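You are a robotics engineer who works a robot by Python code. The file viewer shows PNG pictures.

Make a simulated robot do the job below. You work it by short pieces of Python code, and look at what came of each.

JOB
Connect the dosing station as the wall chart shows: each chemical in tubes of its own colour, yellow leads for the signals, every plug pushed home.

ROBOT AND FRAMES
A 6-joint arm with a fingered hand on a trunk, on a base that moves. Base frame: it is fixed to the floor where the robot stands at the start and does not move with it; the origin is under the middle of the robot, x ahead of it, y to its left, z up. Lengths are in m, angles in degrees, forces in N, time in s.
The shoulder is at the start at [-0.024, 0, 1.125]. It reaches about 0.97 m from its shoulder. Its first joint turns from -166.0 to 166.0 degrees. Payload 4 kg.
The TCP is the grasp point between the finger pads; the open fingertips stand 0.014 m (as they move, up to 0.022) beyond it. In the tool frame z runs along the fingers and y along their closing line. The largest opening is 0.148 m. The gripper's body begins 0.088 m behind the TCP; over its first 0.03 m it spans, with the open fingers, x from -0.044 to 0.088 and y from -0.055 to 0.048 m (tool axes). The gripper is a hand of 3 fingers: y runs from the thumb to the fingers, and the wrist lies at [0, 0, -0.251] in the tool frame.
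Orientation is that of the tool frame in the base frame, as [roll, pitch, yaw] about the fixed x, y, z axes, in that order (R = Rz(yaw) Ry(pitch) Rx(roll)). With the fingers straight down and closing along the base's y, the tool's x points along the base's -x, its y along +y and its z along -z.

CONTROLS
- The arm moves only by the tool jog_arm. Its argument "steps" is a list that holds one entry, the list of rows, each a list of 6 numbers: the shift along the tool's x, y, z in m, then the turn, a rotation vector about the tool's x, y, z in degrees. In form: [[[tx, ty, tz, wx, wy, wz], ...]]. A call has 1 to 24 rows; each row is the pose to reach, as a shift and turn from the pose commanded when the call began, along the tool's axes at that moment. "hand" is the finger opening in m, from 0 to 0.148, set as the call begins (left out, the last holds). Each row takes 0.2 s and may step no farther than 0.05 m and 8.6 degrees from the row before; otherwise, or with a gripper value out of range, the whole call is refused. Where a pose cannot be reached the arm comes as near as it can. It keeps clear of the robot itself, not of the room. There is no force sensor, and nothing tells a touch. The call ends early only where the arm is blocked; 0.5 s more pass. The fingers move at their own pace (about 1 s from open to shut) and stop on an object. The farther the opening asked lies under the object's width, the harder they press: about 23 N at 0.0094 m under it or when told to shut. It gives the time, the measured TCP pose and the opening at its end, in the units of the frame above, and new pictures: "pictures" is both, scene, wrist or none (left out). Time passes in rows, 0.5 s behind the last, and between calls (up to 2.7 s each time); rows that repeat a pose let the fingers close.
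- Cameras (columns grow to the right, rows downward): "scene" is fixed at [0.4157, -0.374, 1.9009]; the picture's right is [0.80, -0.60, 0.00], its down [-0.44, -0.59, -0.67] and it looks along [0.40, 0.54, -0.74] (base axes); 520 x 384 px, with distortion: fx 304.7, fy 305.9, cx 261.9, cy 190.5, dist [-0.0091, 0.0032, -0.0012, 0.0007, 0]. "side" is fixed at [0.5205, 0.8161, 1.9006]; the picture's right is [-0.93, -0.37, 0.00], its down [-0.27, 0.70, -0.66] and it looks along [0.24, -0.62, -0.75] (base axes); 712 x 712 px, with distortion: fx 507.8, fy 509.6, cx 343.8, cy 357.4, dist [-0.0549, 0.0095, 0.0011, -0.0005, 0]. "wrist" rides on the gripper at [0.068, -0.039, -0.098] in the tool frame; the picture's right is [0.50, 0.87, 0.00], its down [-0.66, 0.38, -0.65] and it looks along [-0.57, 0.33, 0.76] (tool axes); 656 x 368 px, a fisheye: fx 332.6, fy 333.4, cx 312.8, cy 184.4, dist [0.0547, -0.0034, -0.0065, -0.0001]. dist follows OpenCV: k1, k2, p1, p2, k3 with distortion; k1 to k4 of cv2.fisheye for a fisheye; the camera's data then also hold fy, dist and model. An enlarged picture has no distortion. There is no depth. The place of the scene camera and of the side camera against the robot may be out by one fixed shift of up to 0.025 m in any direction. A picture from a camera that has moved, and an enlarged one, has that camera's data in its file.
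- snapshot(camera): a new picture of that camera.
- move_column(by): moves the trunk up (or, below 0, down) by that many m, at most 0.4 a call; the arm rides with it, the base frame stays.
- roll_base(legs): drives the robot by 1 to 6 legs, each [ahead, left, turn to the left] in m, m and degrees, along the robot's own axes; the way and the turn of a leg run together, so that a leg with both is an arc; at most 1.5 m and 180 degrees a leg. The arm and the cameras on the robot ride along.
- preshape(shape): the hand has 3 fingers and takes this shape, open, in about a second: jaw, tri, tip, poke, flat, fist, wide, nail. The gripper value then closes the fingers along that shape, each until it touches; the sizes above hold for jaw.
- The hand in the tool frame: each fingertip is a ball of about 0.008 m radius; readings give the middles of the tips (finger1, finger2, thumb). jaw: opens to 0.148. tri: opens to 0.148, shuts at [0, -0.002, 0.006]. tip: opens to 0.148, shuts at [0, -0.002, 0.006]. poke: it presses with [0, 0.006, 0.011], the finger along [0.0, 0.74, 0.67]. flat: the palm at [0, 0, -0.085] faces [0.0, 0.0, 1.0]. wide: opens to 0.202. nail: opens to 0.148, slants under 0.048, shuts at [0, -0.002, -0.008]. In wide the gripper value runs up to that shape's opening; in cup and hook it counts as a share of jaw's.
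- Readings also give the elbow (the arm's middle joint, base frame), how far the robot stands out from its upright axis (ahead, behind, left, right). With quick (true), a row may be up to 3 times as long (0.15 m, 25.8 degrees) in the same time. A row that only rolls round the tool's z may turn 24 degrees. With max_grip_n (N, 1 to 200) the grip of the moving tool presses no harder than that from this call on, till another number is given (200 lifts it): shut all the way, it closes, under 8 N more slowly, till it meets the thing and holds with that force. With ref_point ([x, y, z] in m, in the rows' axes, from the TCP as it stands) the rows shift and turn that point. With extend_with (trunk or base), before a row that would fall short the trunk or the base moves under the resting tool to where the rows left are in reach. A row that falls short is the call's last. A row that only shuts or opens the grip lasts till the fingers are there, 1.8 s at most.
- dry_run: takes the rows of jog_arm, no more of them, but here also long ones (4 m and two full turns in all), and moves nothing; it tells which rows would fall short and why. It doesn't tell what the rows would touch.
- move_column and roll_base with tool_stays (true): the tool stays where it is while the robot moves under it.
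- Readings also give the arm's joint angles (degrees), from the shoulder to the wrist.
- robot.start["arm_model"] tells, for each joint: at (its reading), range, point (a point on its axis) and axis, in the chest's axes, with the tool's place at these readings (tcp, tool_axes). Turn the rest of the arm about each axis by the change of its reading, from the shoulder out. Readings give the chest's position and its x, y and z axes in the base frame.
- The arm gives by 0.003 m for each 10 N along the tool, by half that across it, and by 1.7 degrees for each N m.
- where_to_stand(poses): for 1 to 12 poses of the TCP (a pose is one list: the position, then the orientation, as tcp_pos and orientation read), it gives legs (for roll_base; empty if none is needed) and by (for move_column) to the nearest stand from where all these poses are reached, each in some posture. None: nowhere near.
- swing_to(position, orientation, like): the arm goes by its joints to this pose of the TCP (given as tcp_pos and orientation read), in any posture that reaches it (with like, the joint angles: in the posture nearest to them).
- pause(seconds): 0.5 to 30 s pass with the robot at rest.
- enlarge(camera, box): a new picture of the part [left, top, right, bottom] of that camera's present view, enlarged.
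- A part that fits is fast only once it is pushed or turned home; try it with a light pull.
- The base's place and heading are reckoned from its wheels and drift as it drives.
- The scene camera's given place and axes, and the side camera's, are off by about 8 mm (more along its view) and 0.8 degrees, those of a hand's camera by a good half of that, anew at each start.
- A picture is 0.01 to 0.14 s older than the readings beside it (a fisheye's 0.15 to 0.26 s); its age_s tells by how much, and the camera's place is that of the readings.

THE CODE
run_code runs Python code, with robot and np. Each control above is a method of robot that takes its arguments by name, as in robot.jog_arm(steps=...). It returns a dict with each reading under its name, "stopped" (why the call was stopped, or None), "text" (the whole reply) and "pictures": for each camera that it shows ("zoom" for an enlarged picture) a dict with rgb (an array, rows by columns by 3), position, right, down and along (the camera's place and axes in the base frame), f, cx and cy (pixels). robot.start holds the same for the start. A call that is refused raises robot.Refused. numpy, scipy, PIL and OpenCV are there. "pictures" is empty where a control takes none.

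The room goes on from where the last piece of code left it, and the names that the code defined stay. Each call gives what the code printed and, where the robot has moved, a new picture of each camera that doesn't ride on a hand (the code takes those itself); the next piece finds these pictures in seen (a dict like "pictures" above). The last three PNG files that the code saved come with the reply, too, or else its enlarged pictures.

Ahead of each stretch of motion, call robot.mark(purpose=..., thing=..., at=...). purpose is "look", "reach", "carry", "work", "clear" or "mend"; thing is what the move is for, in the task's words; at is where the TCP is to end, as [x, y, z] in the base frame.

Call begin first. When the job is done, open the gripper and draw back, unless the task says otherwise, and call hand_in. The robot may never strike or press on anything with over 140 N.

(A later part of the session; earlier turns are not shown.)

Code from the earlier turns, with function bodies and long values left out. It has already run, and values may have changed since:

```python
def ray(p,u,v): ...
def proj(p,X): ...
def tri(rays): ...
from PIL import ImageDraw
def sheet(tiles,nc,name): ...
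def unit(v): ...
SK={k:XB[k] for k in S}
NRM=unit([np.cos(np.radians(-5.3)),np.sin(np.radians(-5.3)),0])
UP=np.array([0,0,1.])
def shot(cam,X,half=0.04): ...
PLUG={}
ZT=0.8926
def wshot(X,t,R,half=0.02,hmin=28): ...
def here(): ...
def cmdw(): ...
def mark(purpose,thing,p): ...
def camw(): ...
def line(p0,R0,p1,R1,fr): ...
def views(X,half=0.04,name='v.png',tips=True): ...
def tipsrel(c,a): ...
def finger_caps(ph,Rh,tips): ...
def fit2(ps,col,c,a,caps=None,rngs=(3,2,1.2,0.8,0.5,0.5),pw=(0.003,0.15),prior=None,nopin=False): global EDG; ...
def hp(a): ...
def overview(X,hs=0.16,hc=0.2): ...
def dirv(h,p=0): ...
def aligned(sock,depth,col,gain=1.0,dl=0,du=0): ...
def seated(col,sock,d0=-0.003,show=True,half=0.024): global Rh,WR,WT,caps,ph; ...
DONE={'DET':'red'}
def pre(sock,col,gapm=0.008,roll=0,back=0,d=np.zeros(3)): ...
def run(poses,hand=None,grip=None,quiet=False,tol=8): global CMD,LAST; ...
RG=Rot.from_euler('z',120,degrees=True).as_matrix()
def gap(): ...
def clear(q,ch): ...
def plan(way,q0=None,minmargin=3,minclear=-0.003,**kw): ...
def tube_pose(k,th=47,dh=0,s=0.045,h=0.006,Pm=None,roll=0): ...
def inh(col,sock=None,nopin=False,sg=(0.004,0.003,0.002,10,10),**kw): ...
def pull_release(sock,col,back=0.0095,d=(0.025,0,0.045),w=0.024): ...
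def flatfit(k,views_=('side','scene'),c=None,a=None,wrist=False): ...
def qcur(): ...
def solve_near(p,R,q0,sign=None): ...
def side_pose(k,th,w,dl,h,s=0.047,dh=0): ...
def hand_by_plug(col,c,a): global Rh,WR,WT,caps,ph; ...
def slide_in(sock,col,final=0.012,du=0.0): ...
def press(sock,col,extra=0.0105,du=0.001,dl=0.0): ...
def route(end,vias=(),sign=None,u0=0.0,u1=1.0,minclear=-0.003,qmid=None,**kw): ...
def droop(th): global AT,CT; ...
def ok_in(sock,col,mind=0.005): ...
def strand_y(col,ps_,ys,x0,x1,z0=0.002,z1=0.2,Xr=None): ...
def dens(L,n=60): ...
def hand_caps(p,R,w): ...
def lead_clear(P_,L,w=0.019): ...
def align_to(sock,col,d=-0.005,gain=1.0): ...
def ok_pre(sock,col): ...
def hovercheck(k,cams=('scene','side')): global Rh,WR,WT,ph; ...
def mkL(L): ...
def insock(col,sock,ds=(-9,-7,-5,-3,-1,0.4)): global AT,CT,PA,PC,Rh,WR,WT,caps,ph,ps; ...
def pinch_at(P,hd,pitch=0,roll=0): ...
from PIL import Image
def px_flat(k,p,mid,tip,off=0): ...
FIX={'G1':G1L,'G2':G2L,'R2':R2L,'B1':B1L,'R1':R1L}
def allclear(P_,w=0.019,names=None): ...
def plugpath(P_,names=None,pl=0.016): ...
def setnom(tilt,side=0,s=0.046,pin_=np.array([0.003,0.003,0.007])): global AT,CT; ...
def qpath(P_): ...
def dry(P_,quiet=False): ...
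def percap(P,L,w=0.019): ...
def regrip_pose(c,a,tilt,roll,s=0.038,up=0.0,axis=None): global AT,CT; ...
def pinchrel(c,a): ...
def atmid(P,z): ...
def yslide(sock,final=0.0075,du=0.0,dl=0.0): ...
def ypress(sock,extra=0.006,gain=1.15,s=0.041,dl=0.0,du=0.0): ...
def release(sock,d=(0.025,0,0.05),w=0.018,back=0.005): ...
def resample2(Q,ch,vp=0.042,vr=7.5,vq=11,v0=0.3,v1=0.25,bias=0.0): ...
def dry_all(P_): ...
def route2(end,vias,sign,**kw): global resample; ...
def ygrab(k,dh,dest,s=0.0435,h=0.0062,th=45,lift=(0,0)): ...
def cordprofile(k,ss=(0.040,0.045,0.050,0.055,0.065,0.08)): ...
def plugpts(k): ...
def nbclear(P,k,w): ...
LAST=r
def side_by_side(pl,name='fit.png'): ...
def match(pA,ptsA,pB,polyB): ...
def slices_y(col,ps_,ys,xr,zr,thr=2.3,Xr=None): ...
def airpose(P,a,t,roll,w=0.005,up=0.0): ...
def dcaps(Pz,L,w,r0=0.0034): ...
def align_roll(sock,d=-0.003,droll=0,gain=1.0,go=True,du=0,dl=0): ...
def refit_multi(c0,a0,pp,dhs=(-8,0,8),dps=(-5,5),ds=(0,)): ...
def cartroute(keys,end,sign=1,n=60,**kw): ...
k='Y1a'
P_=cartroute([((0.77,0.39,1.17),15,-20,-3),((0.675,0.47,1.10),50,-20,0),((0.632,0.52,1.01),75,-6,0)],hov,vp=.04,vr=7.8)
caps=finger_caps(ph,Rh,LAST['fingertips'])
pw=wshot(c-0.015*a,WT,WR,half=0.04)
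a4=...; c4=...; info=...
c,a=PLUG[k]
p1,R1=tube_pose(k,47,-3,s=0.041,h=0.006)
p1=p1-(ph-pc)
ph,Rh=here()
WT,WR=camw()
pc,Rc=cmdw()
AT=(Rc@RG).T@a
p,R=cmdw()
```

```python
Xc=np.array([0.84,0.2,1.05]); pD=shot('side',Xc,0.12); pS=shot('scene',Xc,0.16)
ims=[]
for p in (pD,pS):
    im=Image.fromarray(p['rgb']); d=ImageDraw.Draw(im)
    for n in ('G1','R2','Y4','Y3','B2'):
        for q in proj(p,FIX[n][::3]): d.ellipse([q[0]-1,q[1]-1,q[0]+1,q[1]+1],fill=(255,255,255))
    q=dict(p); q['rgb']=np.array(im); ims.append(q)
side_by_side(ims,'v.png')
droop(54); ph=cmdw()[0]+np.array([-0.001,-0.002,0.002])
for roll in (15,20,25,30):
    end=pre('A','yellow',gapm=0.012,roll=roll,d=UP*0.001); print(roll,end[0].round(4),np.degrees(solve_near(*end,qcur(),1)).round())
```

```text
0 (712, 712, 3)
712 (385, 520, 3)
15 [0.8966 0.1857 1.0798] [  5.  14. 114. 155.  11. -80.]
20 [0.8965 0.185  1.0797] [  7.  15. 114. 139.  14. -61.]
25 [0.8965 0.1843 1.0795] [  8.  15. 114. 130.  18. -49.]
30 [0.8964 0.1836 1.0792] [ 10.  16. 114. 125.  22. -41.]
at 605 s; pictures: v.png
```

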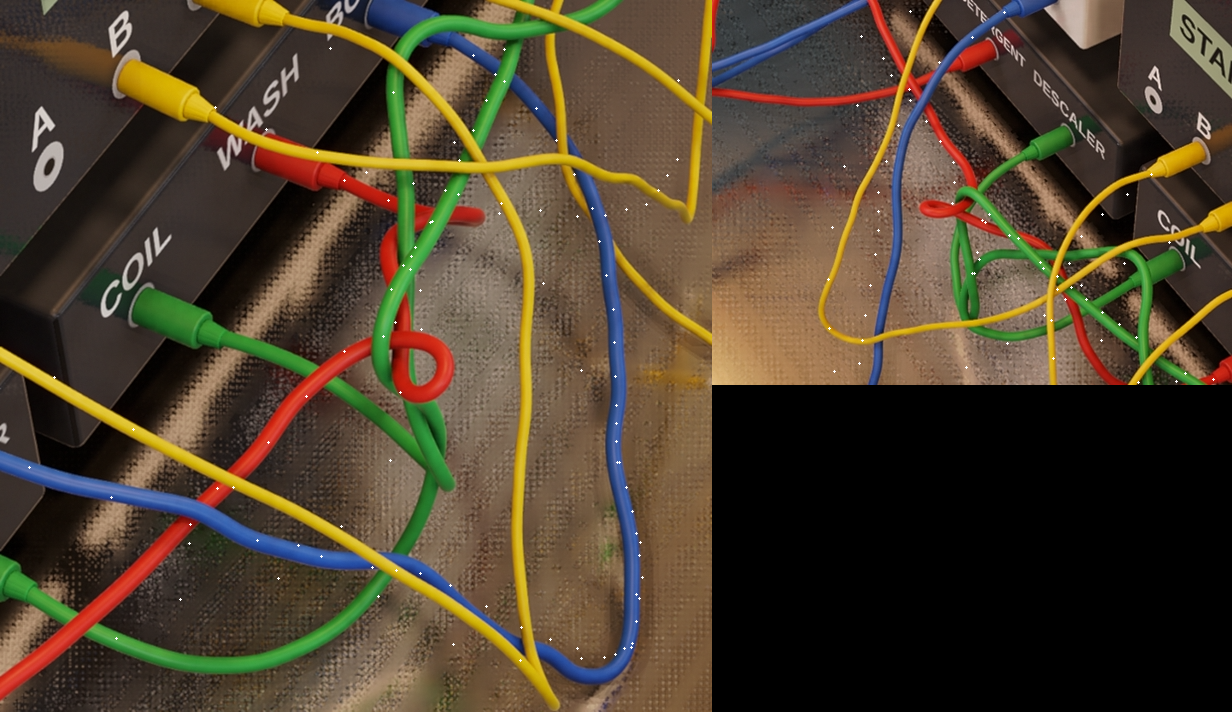

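```python
print(tri([ray(pD,425,365),ray(pS,223,208)]),tri([ray(pD,385,340),ray(pS,255,190)]),tri([ray(pD,340,365),ray(pS,262,182)]))
Y4m=match(pD,[(20,365),(130,428),(240,487),(380,562),(480,625),(545,695)],pS,[(225,0),(200,60),(175,140),(150,195),(125,260),(110,310),(125,335)])
Y4n=match(pD,[(520,560),(523,400),(525,250),(490,170)],pS,[(125,335),(160,340),(220,328),(290,310),(340,290),(400,255)])
FIX['Y4']=dens(np.array([(0.94,0.295,1.142)]+Y4m.tolist()+Y4n.tolist()+[(0.918,0.083,1.073)]))
end=pre('A','yellow',gapm=0.012,roll=27,d=UP*0.001)
P_=cartroute([((0.62,0.49,0.99),70,-5,0),((0.625,0.385,1.05),42,-3,5),((0.70,0.27,1.095),14,0,17),((0.81,0.205,1.115),-2,0,27)],end,vp=.03,vr=7.0)
allclear(P_,0.002,('B1','R1','Y4','R2','G1','Y3')); plugpath(P_,pl=0.009); ok=dry(P_); print(ok)
```

```text
(array([0.8135, 0.1998, 1.057 ]), [np.float64(0.0009754955506410412), np.float64(0.0009754955506411458)]) (array([0.832 , 0.1965, 1.0607]), [np.float64(0.0020560097570653437), np.float64(0.002056009757065529)]) (array([0.8444, 0.2055, 1.0517]), [np.float64(0.0015695410091723645), np.float64(0.0015695410091723999)])
(20, 365) [225.   0.] [0.8957 0.2959 1.1181] 22.4
(130, 428) [214.  26.] [0.8727 0.2904 1.1024] 0.0
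(240, 487) [189.  94.] [0.8437 0.2777 1.0712] 0.2
(380, 562) [156. 181.] [0.8046 0.2612 1.0305] 0.3
(480, 625) [129. 249.] [0.7744 0.2503 0.9965] 0.0
(545, 695) [111. 308.] [0.7533 0.2445 0.9584] 0.2
(520, 560) [192. 334.] [0.7827 0.1958 0.9592] 0.1
(523, 400) [244. 322.] [0.7965 0.1587 0.9999] 0.2
(525, 250) [295. 308.] [0.8093 0.125  1.0388] 0.2
(490, 170) [338. 291.] [0.8288 0.1094 1.0564] 0.0
rows 22 min clear 0.057 table0 at 0 margin -6 min|q6| 19 end q [  9.  15. 114. 128.  19. -45.]
[102 37 -94] [121 33 -96] [126 27 -85] [121 25 -68] [120 25 -54] [119 22 -41] [124 20 -43] [127 19 -45]
G1: 245/10 267/10 283/9 281/5 268/5 256/5 247/5 238/5 221/4 199/4 176/3 150/3 125/3 100/3 76/3 54/3 36/3 18/4 9/4 4/4 1/5 -1/5
R2: 198/9 214/9 223/5 220/5 220/5 219/4 211/1 202/1 187/0 169/0 148/0 127/0 101/0 76/3 52/3 32/3 20/3 11/4 5/4 -0/4 -4/5 -6/5
B1: 9/9 22/5 27/4 30/4 35/3 48/0 68/0 89/6 107/6 122/6 135/6 147/6 156/6 163/6 166/6 167/6 164/7 156/8 147/8 142/8 140/8 138/8
R1: 39/9 57/5 60/5 65/4 67/3 70/0 80/0 95/0 105/0 115/6 125/6 138/6 152/7 163/8 173/8 185/8 197/8 205/8 211/8 206/6 204/6 201/7
Y3: 287/10 305/10 322/10 326/9 321/9 306/5 291/5 276/5 258/5 238/5 215/4 190/4 166/4 142/4 120/4 98/4 75/4 51/4 35/4 26/4 21/4 17/4
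Y4: 177/10 195/9 204/9 194/5 182/5 174/5 169/5 162/4 147/4 131/3 114/3 99/3 88/3 79/3 71/6 65/6 63/6 47/5 35/5 30/5 30/5 30/5
plug-to-tubes 99B1 88B1 72B1 57B1 40B1 25B1 39B1 63R1 74R1 92R1 104Y4 81Y4 65Y4 54R2 38R2 37R2 36R2 34R2 44R2 54Y3 53Y3 52Y3
would fall short: row 5, 6, 7, 8, 9, 10, 11, 12, 13 (row 5: joint 3 at its end (1 is at the shoulder); short by 0.019 m and 5.0 degrees; another postu
(False, 'would fall short: row 5, 6, 7, 8, 9, 10, 11, 12, 13 (row 5: joint 3 at its end (1 is at the shoulder); short by 0.019 m and 5.0 degrees; another posture of the arm reaches the last pose; with extend_with the robot looks for a place from which the rows are in reach)')
at 605 s; pictures: scene, side
```

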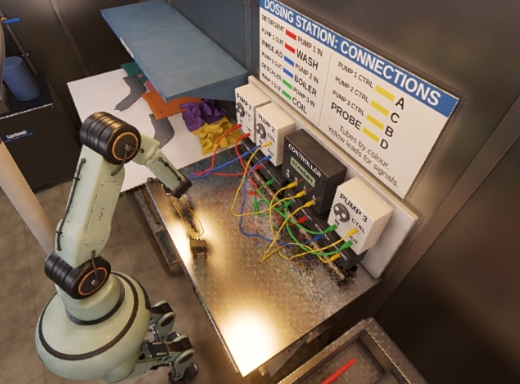

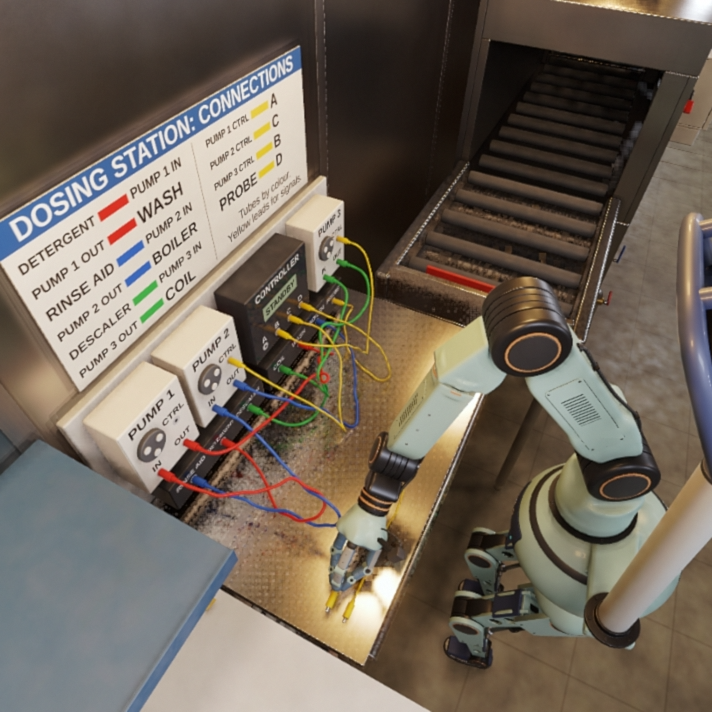

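```python
P_=cartroute([((0.626,0.49,1.0),80,-6,0),((0.645,0.39,1.07),64,-8,3),((0.725,0.28,1.105),36,-5,14),((0.815,0.208,1.118),7,0,25)],end,vp=.028,vr=7.0)
allclear(P_,0.002,('B1','R1','Y4','R2')); plugpath(P_,pl=0.009); ok=dry(P_); print(ok)
```

```text
rows 23 min clear 0.059 table0 at 0 margin 8 min|q6| 19 end q [  9.  15. 114. 128.  19. -45.]
[97 38 -92] [92 37 -82] [79 37 -63] [72 39 -46] [77 39 -36] [92 34 -32] [111 24 -35] [125 19 -44]
R2: 192/9 199/9 204/9 201/5 194/5 189/5 184/5 179/5 171/5 157/5 138/5 121/5 103/4 84/4 67/4 50/3 33/3 22/3 15/4 8/4 1/4 -3/5 -6/5
B1: 4/9 9/5 8/5 15/4 24/3 36/3 55/3 76/0 94/0 109/6 120/0 130/6 138/6 146/6 153/6 159/6 163/6 163/6 158/7 150/8 143/8 140/8 138/8
R1: 34/9 45/5 41/5 46/5 50/4 57/3 65/3 77/0 86/0 95/0 107/0 119/6 134/6 149/6 165/7 178/8 188/8 198/8 206/8 211/8 207/6 204/6 201/7
Y4: 172/10 183/10 189/9 190/9 180/5 167/5 155/5 145/5 136/5 126/4 111/4 98/4 84/3 75/3 69/3 67/6 63/6 62/6 48/5 36/5 30/5 30/5 30/5
plug-to-tubes 97B1 85B1 70B1 55B1 48B1 43B1 42B1 51B1 58R1 64R1 79R1 100B1 81Y4 60Y4 46Y4 43R2 41R2 39R2 35R2 44R2 55Y3 53Y3 52Y3
every row is in reach
(True, 'every row is in reach')
at 605 s; pictures: scene, side
```

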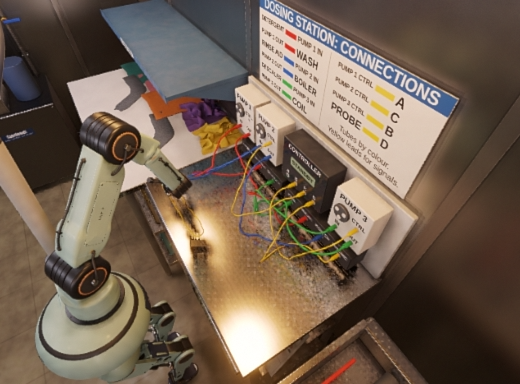

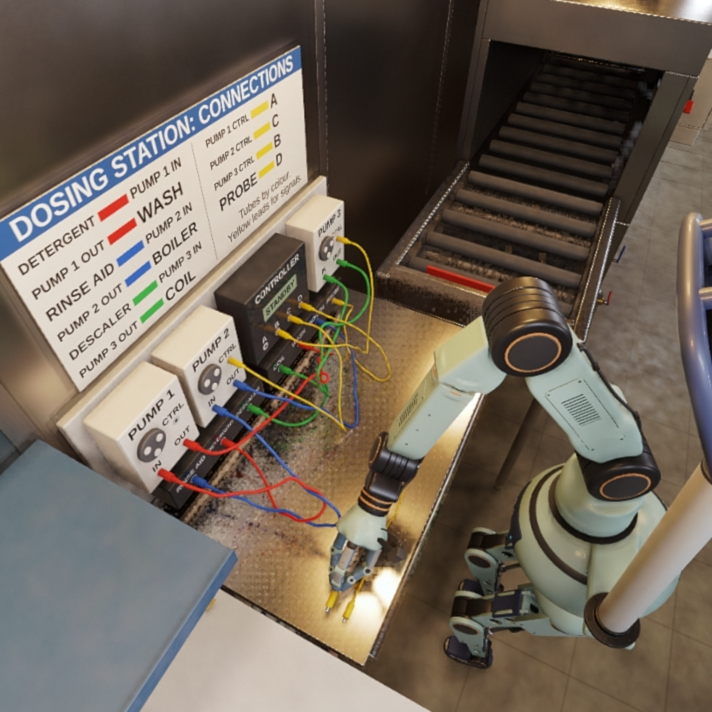

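```python
mark('carry','yellow lead plug to A',end[0]); run(P_); print(gap())
inh('yellow',sock='A',use=(0,1,2),sg=(0.004,0.004,0.004,12,12)); overview(np.array([0.74,0.36,0.98]),0.27,0.3)
```

```text
t 609.9 err [-1.1 -2.9  4.3] [-0.1 -0.5 -0.2] w 0.0 tips [[4.4, 3.3, 6.4], [-5.9, 4.4, 6.9], [0.2, -5.0, 6.3]] q [  9.  15. 115. 129.  20. -47.]
11.221853679316979
t 609.9 w 0.0 gap 11.2 tilt 57.3 side -4.2 | (along,left,up) R,L,top [[-45.8, -5.5, 2.6], [-45.2, 5.6, 3.4], [-41.3, 0.2, 9.9]] [(101, 0.58), (75, 0.73), (119, 0.62)] socks 1 [0.9441 0.1794 1.0724] heading -5.0 pitch -3.0
  tip (depth,left,up) [-10.71  -1.09  -0.68] face [-19.77  -1.13  -0.21] yaw 0.3 pitch -3.0 hand-cmd [-1.1 -3.1  4. ]
at 610 s; pictures: scene, side, fit.png, v.png
```

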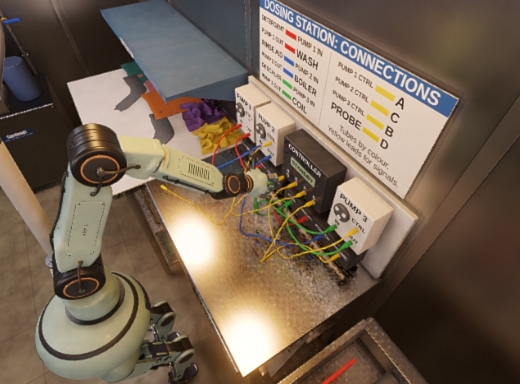

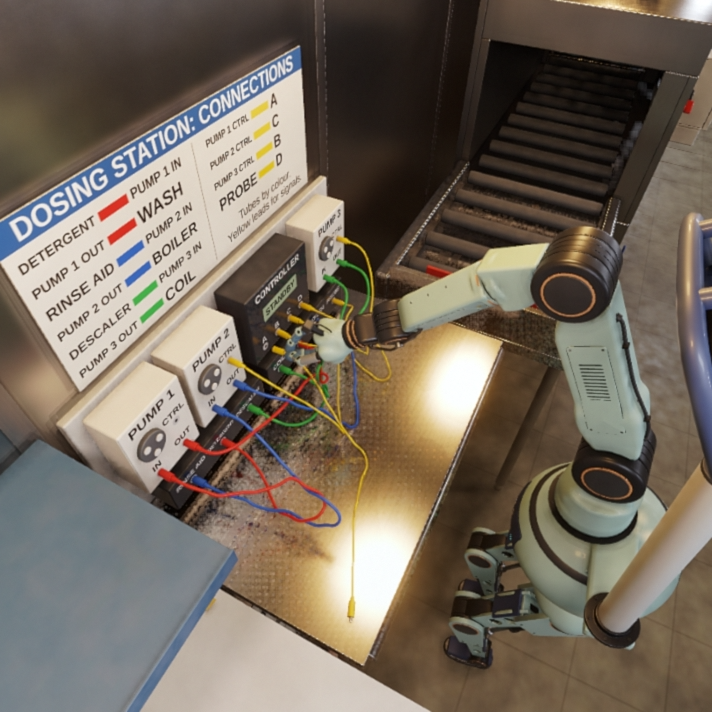

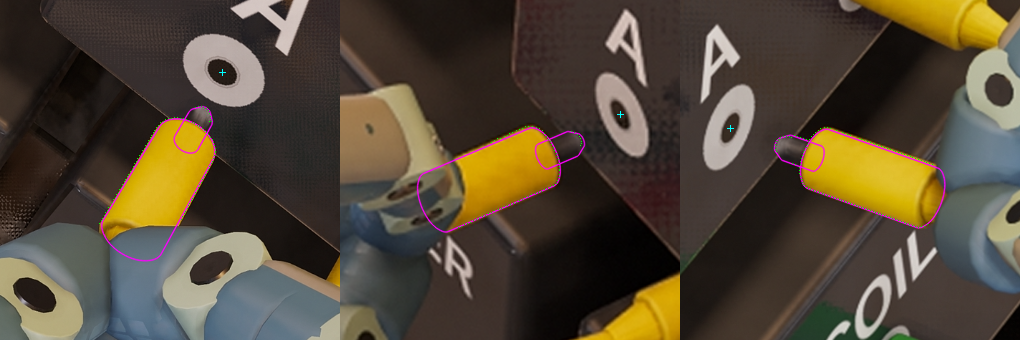

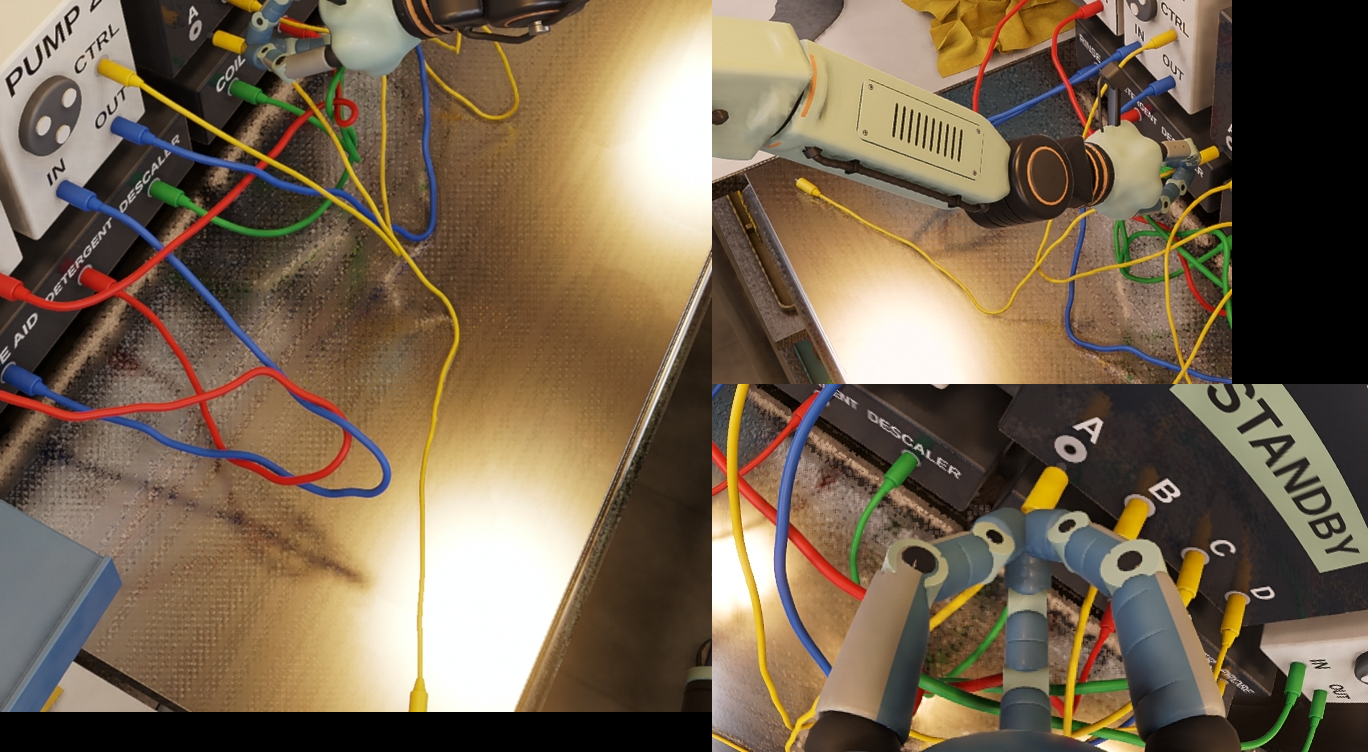

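```python
inh('yellow',sock='A',use=(1,2),sg=(.002,.002,.002,5,5))
mark('carry','yellow lead plug to A',SK['A']-NRM*0.057)
align_to('A','yellow',d=-0.003)
inh('yellow',sock='A',use=(1,2),sg=(.002,.002,.002,5,5))
```

```text
t 609.9 w 0.0 gap 11.2 tilt 57.1 side -4.7 | (along,left,up) R,L,top [[-45.8, -5.2, 2.7], [-45.1, 6.0, 3.5], [-41.2, 0.6, 10.0]] [(80, 0.75), (119, 0.61)] socks 1 [0.9441 0.1794 1.0724] heading -4.7 pitch -2.6
  tip (depth,left,up) [-10.75  -1.03  -0.58] face [-19.82  -1.12  -0.17] yaw 0.6 pitch -2.6 hand-cmd [-1.1 -3.1  4. ]
[  8.  17. 115. 138.  22. -55.] (np.float64(0.05309619626026002), 'panel0')
t 611.0 err [ 0.5 -2.9  2. ] [ 0.2 -0.4 -0.3] w 0.0 tips [[4.4, 3.3, 6.4], [-5.9, 4.4, 6.9], [0.2, -5.0, 6.3]] q [  9.  16. 115. 138.  22. -55.]
t 611.0 w 0.0 gap 11.2 tilt 56.8 side -5.3 | (along,left,up) R,L,top [[-45.3, -5.2, 1.5], [-44.4, 5.9, 2.3], [-40.6, 0.5, 8.7]] [(87, 0.6), (120, 0.71)] socks 1 [0.953  0.1798 1.0718] heading -4.9 pitch 0.4
  tip (depth,left,up) [-1.92  0.15 -0.72] face [-11.     0.09  -0.78] yaw 0.4 pitch 0.4 hand-cmd [ 0.6 -2.8  1.8]
at 611 s; pictures: scene, side, fit.png
```

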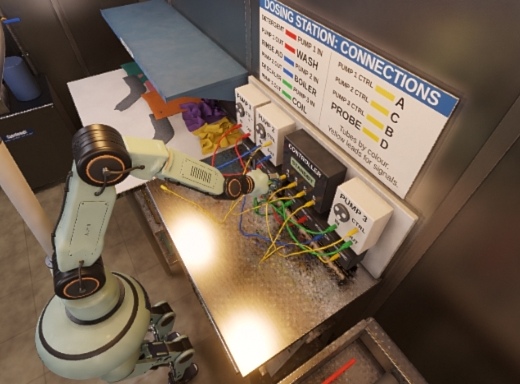

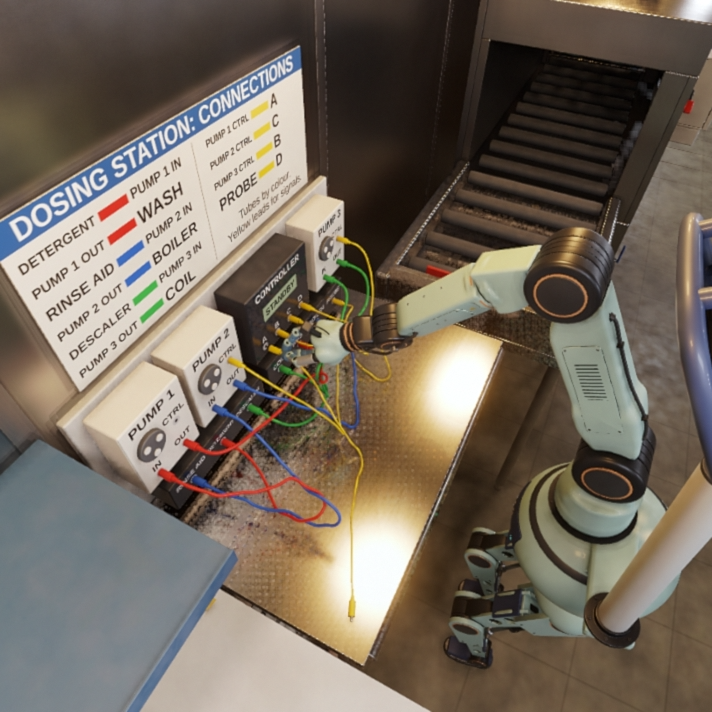

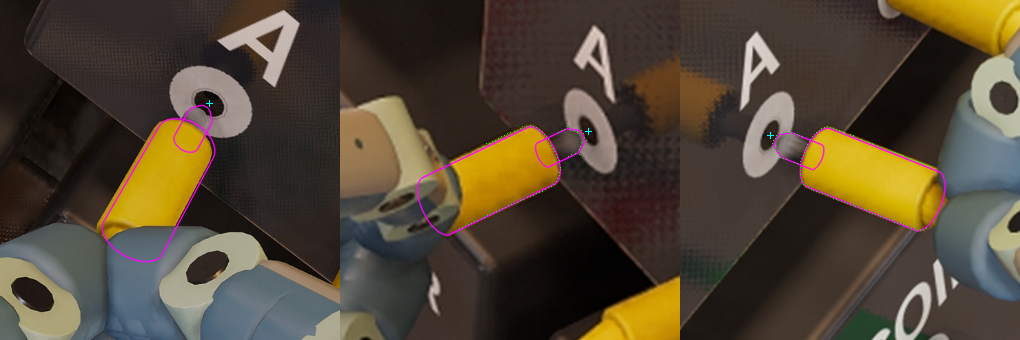

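```python
way=[aligned('A',d,'yellow') for d in (-0.0012,0.001,0.0035,0.005)]
mark('work','plug of a yellow lead into A',way[-1][0]); run(way)
insock('yellow','A',ds=(-9,-7,-5,-3,-1))
```

```text
t 612.1 err [-2.1 -0.8  3.1] [ 0.1 -0.7 -0.3] w 0.0 tips [[4.4, 3.3, 6.4], [-5.9, 4.4, 6.9], [0.2, -5.0, 6.3]] q [  8.  17. 114. 138.  21. -55.]
A face [-6.22  0.17  0.25] yaw -0.9 pitch -0.6 [(77, 0.53), (104, 0.65)] pinch behind face 45.3 gap 11.2 hand-cmd [-2.  -1.   3.1]
at 612 s; pictures: scene, side, fit.png
```

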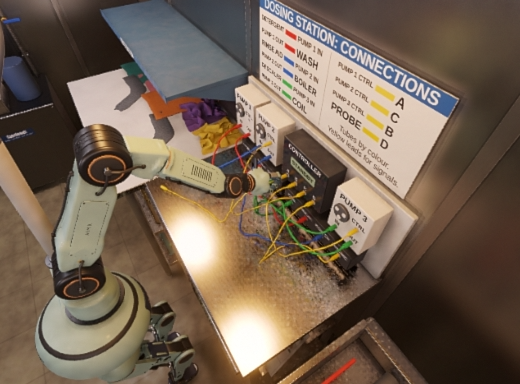

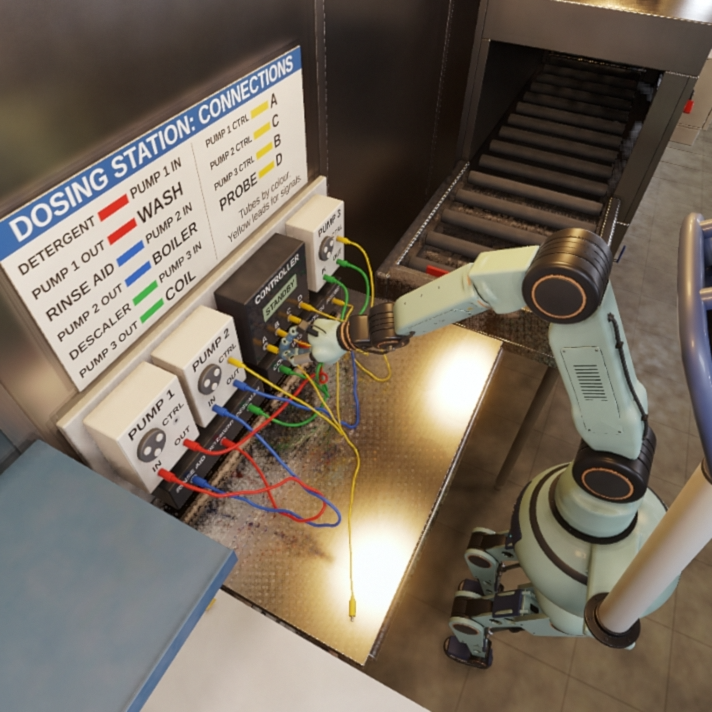

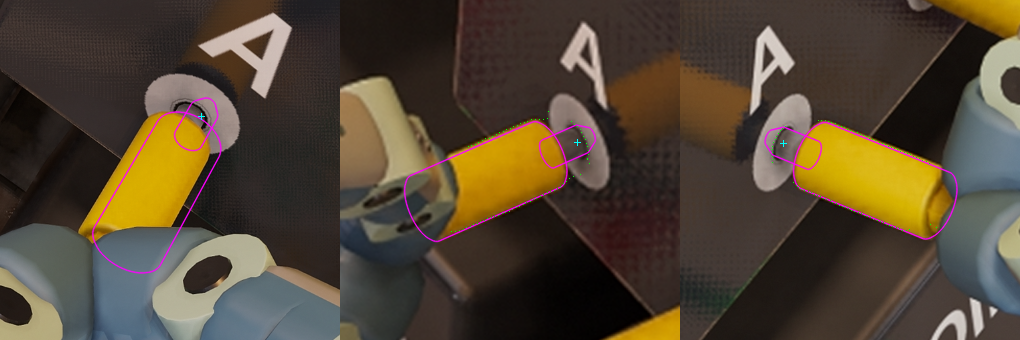

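```python
ypress('A',extra=0.008,gain=1,s=0.045,du=0.0002)
insock('yellow','A',ds=(-5,-3,-1,0.4))
```

```text
shift [14.2 -0.8 -0.5]
t 613.6 err [-7.3 -0.6  2.4] [ 0.  -0.4 -0.2] w 0.0 tips [[4.4, 3.3, 6.4], [-5.9, 4.4, 6.9], [0.2, -5.0, 6.3]] q [  8.  18. 112. 136.  20. -52.]
A face [0.61 0.18 0.15] yaw -0.3 pitch 2.3 [(66, 0.8), (99, 0.71)] pinch behind face 43.0 gap 11.2 hand-cmd [-7.2 -1.3  2.4]
at 614 s; pictures: scene, side, fit.png
```

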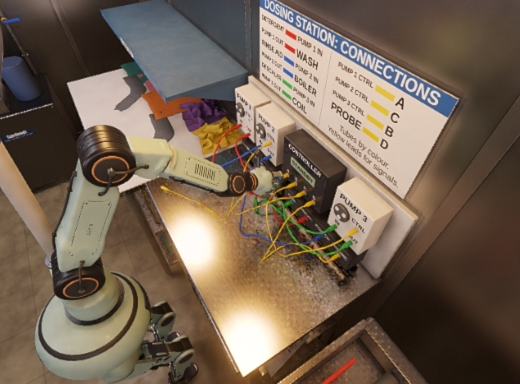

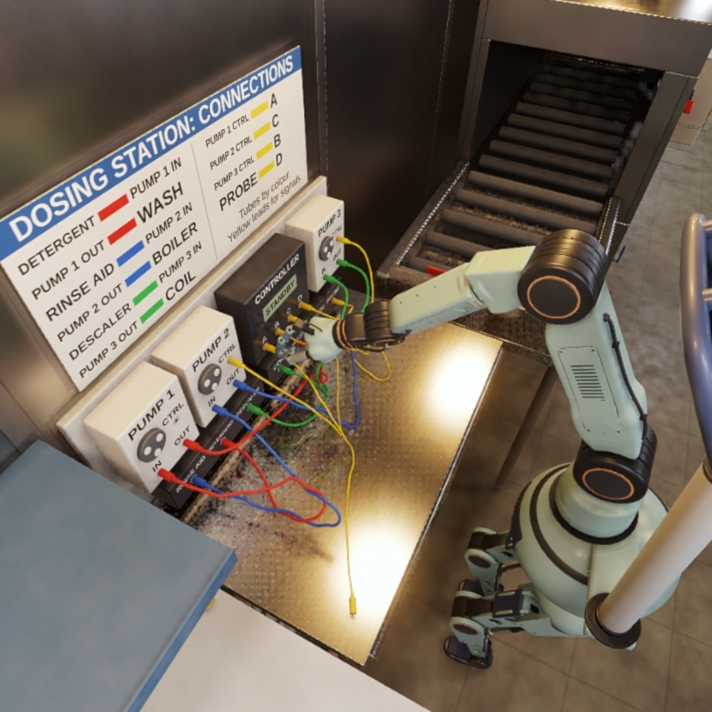

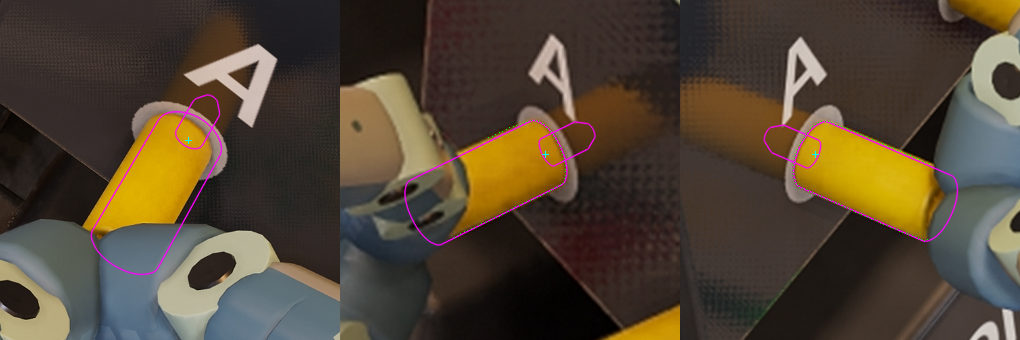

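```python
pull_release('A','yellow',back=0.009,d=(0.045,-0.005,0.07),w=0.017)
DONE['A']=seated('yellow','A',0)
overview(np.array([0.70,0.40,0.96]),0.27,0.3)
```

```text
t 614.4 err [ 0.9 -1.4  3.5] [ 0.1 -0.6 -0.2] w 0.0 tips [[4.4, 3.3, 6.4], [-5.9, 4.4, 6.9], [0.2, -5.0, 6.3]] q [  8.  18. 112. 137.  21. -54.]
t 616.5 err [-2.2 -1.3  1.3] [ 0.  -0.5 -0.3] w 0.0175 tips [[13.9, 8.5, 6.0], [-14.0, 8.3, 5.2], [-0.1, -15.2, 5.8]] q [ 10.   5. 118. 117.  17. -34.]
A face [0.5  0.13 0.03] yaw -1.2 pitch 2.5 [(104, 0.57), (112, 0.71)]
at 617 s; pictures: scene, side, seat.png, v.png
```

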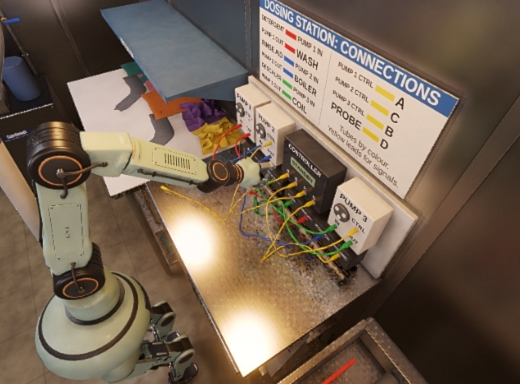

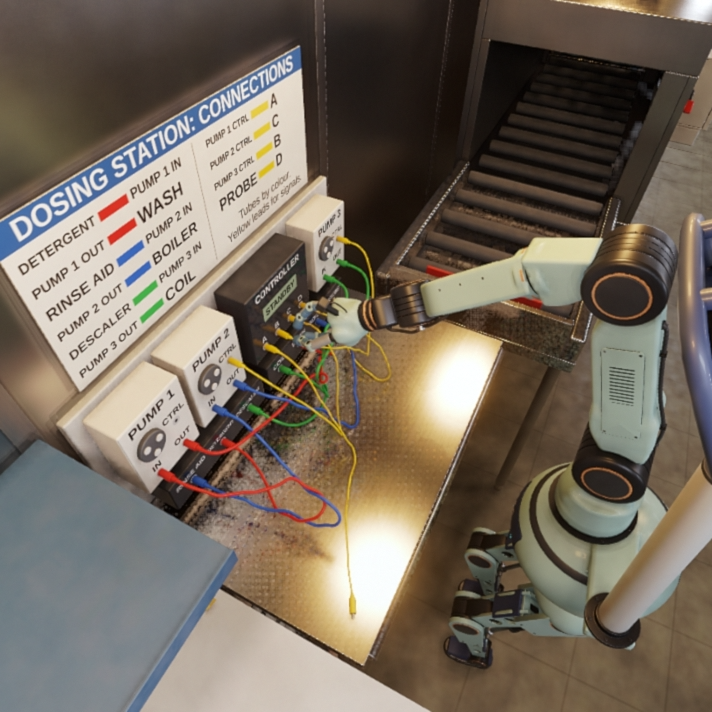

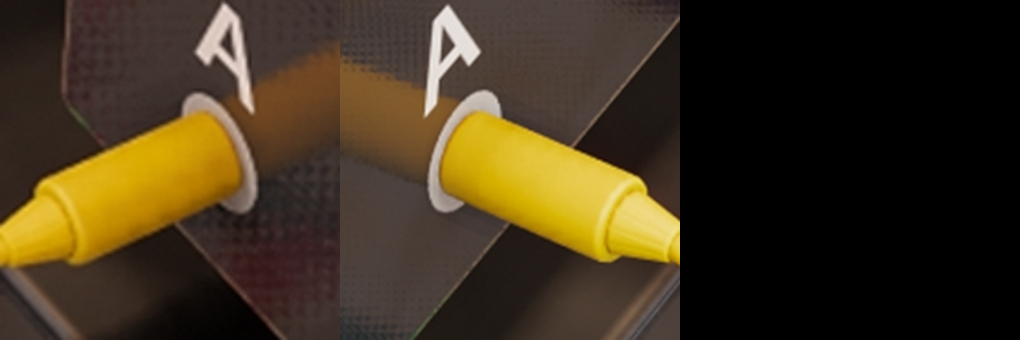

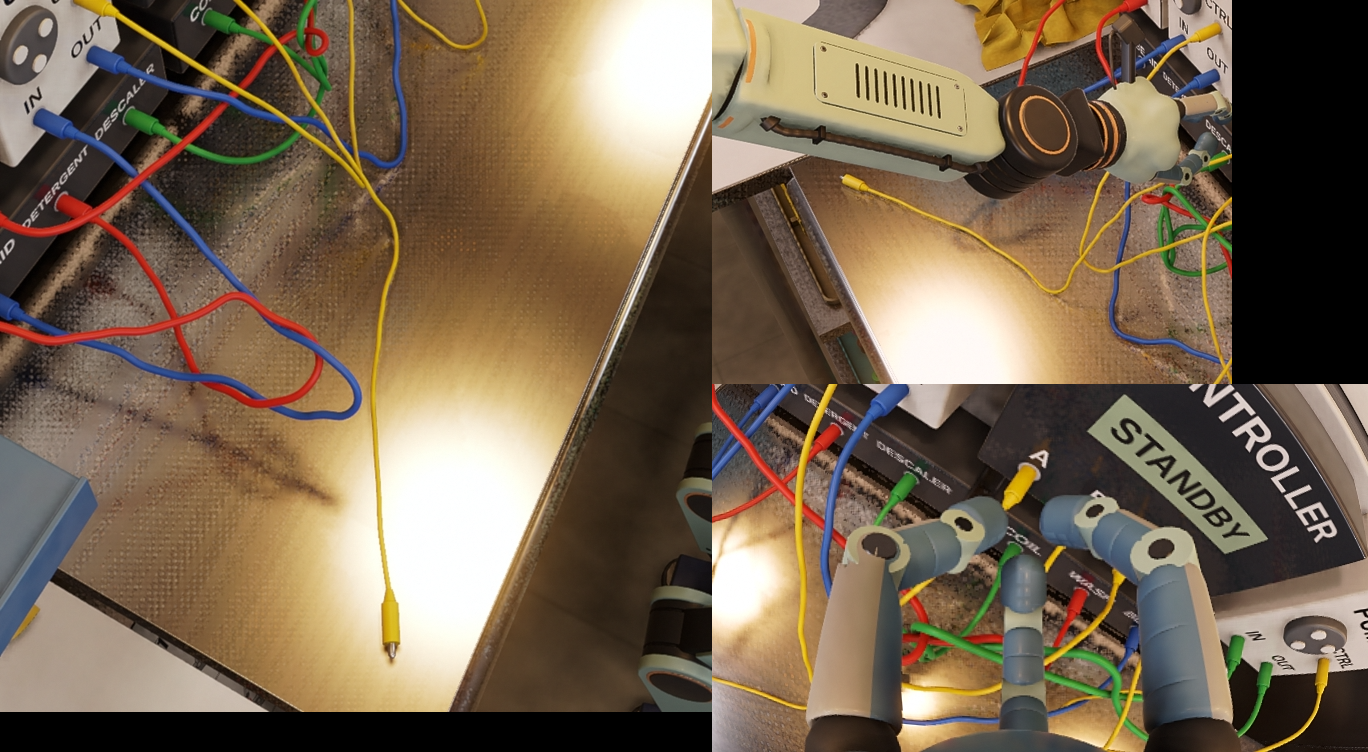

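```python
k='Y1b'; pD=shot('side',np.array([0.70,0.40,0.96]),0.27); c,a=px_flat(k,pD,(391,625),(392,660)); PLUG[k]=(c,a)
tl=flatfit(k); sheet(tl,4,'fit.png'); c,a=PLUG[k]; cordprofile(k,(0.038,0.040,0.043,0.046,0.05,0.06))
for dh in (-16,-8,0):
    P=tube_pose(k,47,dh,s=0.042,h=0.0075); print(dh,np.degrees(solve_near(*P,qcur(),1)).round()); allclear([P],0.016,('B1','R1'))
setnom(47); hov=tube_pose(k,47,-10,s=0.042,h=0.04); hov=(hov[0]+np.array([-0.005,0,0]),hov[1]); print(hov[0],cmdw()[0])
P_=cartroute([((0.78,0.28,1.165),22,-8,15),((0.675,0.41,1.11),60,-10,4),((0.615,0.505,1.02),90,-5,0)],hov,vp=.04,vr=7.8)
allclear(P_,0.016,('B1','R1','Y4')); ok=dry(P_); print(ok)
```

```text
Y1b [0.6045 0.5682 0.8989] heading 113.5 pitch 0.3 [(156, 0.83), (103, 0.67)]
Y1b (behind,left,height,radius) [(38, -0.9, 5.2, 1.9), (40, -1.1, 5.0, 1.9), (43, -1.5, 4.8, 1.9), (46, -1.9, 4.6, 1.9), (50, -2.4, 4.2, 1.9), (60, -3.6, 3.5, 2.0)]
-16 [-18.  30. 123.  80.  45. -92.]
B1: -8/9
R1: 24/9
-8 [-18.  32. 118.  70.  49. -89.]
B1: -20/9
R1: 9/9
0 [-18.  34. 112.  61.  53. -86.]
B1: -33/9
R1: -6/9
[0.6164 0.529  0.9404] [0.8706 0.1824 1.148 ]
rows 21 min clear 0.053 table0 at 20 margin 19 min|q6| 17 end q [-18.  27. 120.  69.  49. -85.]
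[106 17 -24] [73 23 -1] [49 37 7] [42 43 -1] [47 40 -23] [60 39 -52] [68 46 -79]
B1: 169/7 168/6 164/6 161/6 157/6 154/6 151/6 148/6 141/6 131/3 117/3 102/3 86/3 65/3 47/3 33/4 21/5 8/5 3/5 -5/9 -12/9
R1: 235/8 230/8 224/8 217/8 206/7 192/7 175/6 158/6 138/6 119/6 102/6 84/3 71/3 62/3 54/4 52/4 42/5 40/5 32/9 23/9 18/9
Y4: 77/7 76/6 72/6 70/6 72/6 78/3 82/3 91/3 104/3 116/4 130/4 145/5 156/5 172/5 191/5 210/9 204/9 183/10 159/10 144/10 135/10
every row is in reach
(True, 'every row is in reach')
at 617 s; pictures: scene, side, fit.png
```

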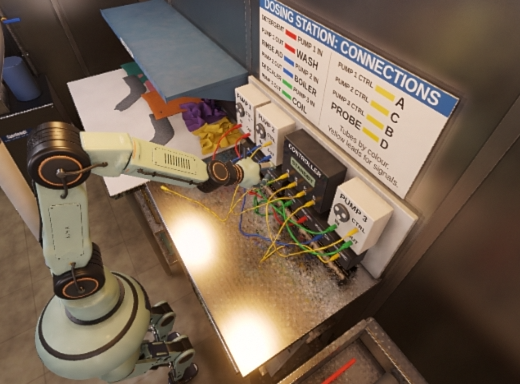

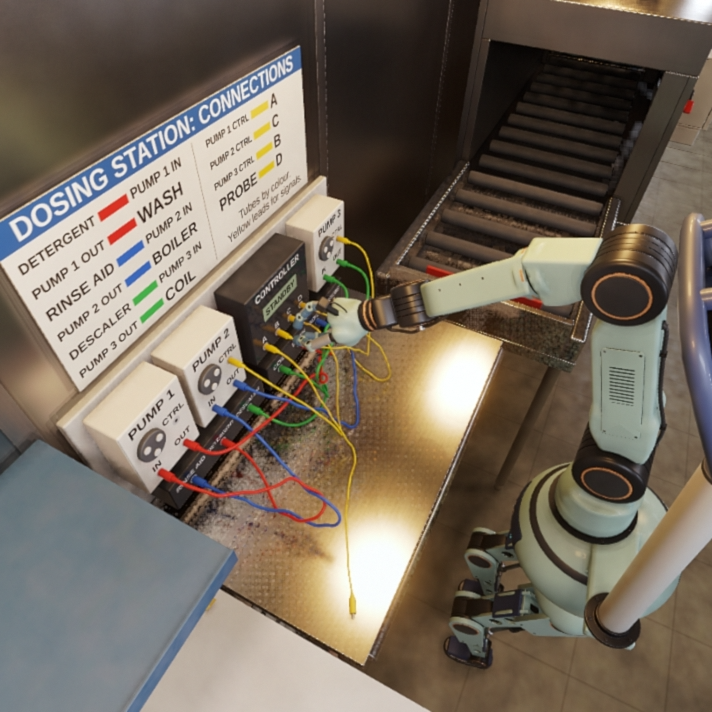

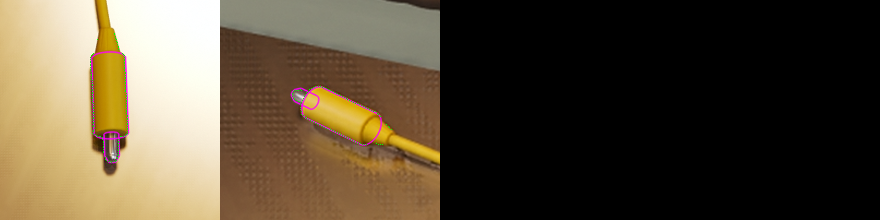

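```python
l=np.cross(UP,unit(a*[1,1,0])); Pm1=c-0.0415*a-0.0013*l
mark('reach','free plug of the yellow lead from socket A',tube_pose(k,47,-9,h=0.0062,Pm=Pm1)[0])
run(P_,hand=0.0165); hovercheck(k)
caps=finger_caps(ph,Rh,LAST['fingertips']); pw=wshot(c-0.015*a,WT,WR,half=0.04)
c4,a4,info=fit2([pw],'yellow',c,a,caps,rngs=(3,2.5,1.8,1.2,0.8,0.5),prior=lambda c_,a_:np.r_[a_[2]/0.02*0.3]); c4=WT+(c4-WT)*(c[2]-WT[2])/(c4[2]-WT[2]); print('wrist',c4,hp(a4),info,((c4-c)*1000).round(1))
```

```text
t 621.2 err [ 0.4 -1.7 -0.3] [-0.1 -0.5  0.1] w 0.0175 tips [[13.9, 8.5, 6.0], [-14.0, 8.3, 5.2], [-0.1, -15.2, 5.8]] q [-18.  27. 120.  70.  48. -85.]
socks 0 true-cmd [ 0.4 -1.7 -0.3]
f1 over table 55.3 along -26.9 lat 2.0 up 49.1 dist 49.2
f2 over table 38.2 along -46.3 lat -8.7 up 32.2 dist 33.4
th over table 37.8 along -41.0 lat 18.1 up 31.8 dist 36.6
wrist [0.6014 0.5664 0.8989] heading 110.4 pitch -7.6 [(98, 0.94)] [-3.1 -1.8  0. ]
at 621 s; pictures: scene, side, fit.png
```

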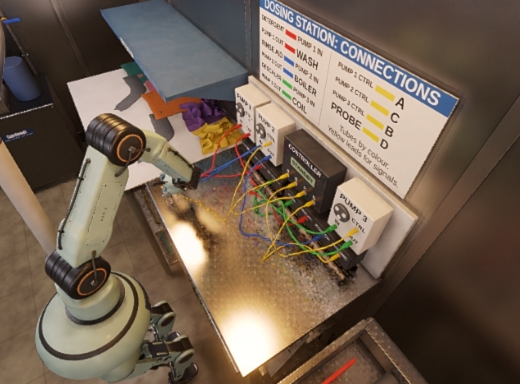

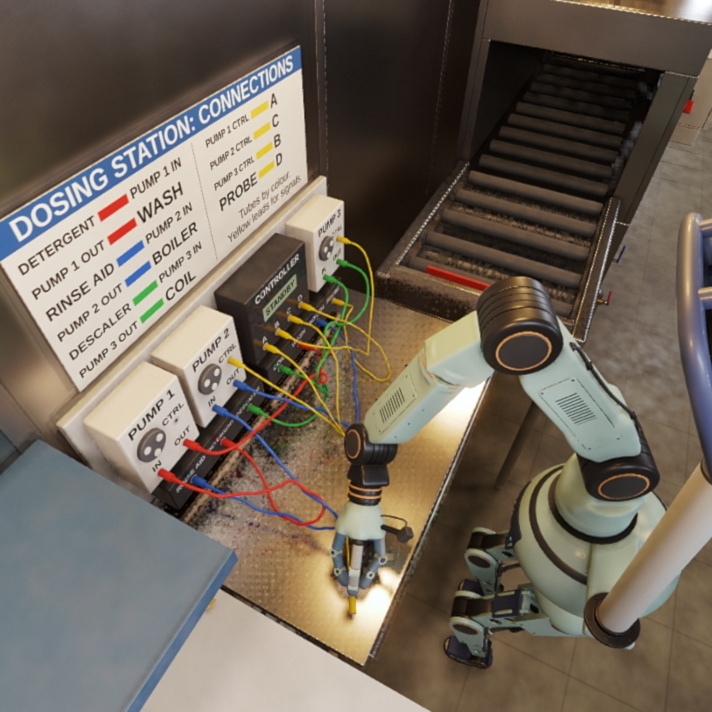

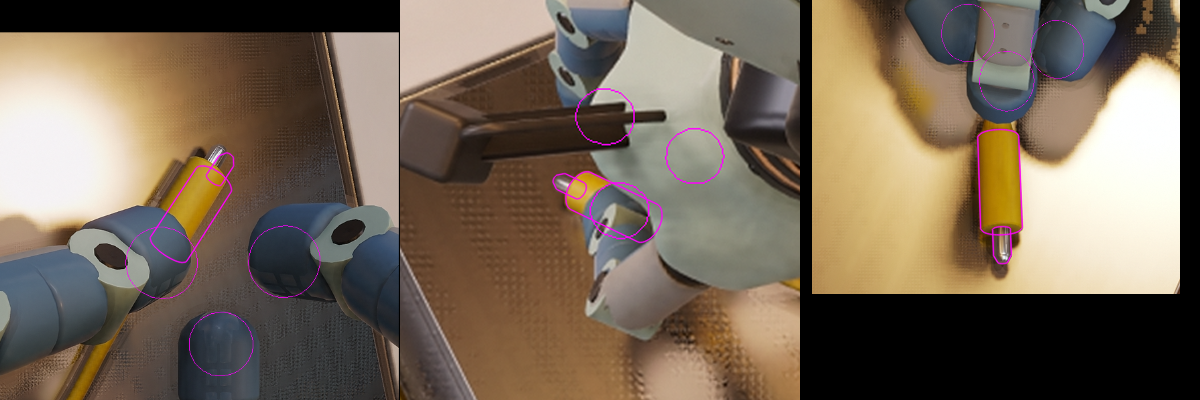

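```python
dq=np.array([-0.002,-0.0006,0]); pc,Rc=cmdw(); p1,R1=tube_pose(k,47,-9,h=0.0056,Pm=Pm1+dq); p1=p1-(ph-pc)
run([(pc+(p1-pc)*np.array([fx,fx,fz]),line(pc,Rc,p1,R1,[fx])[0][1]) for fx,fz in ((0.6,0.3),(0.95,0.65),(1,0.9),(1,1))])
ph,Rh=here(); WT,WR=camw(); tipsrel(c+dq,a); ps_=views(c-0.04*a,half=0.04)
```

```text
t 622.5 err [-0.2 -0.9  2.8] [ 0.1 -0.5 -0.1] w 0.0176 tips [[13.9, 8.5, 6.0], [-13.7, 8.6, 4.5], [0.3, -13.8, 5.7]] q [-18.  32. 119.  72.  48. -89.]
f1 over table 24.3 along -25.9 lat -3.8 up 18.2 dist 18.6
f2 over table 8.0 along -45.3 lat -14.9 up 2.0 dist 15.1
th over table 7.7 along -39.7 lat 10.9 up 1.6 dist 11.0
at 622 s; pictures: scene, side, v.png
```

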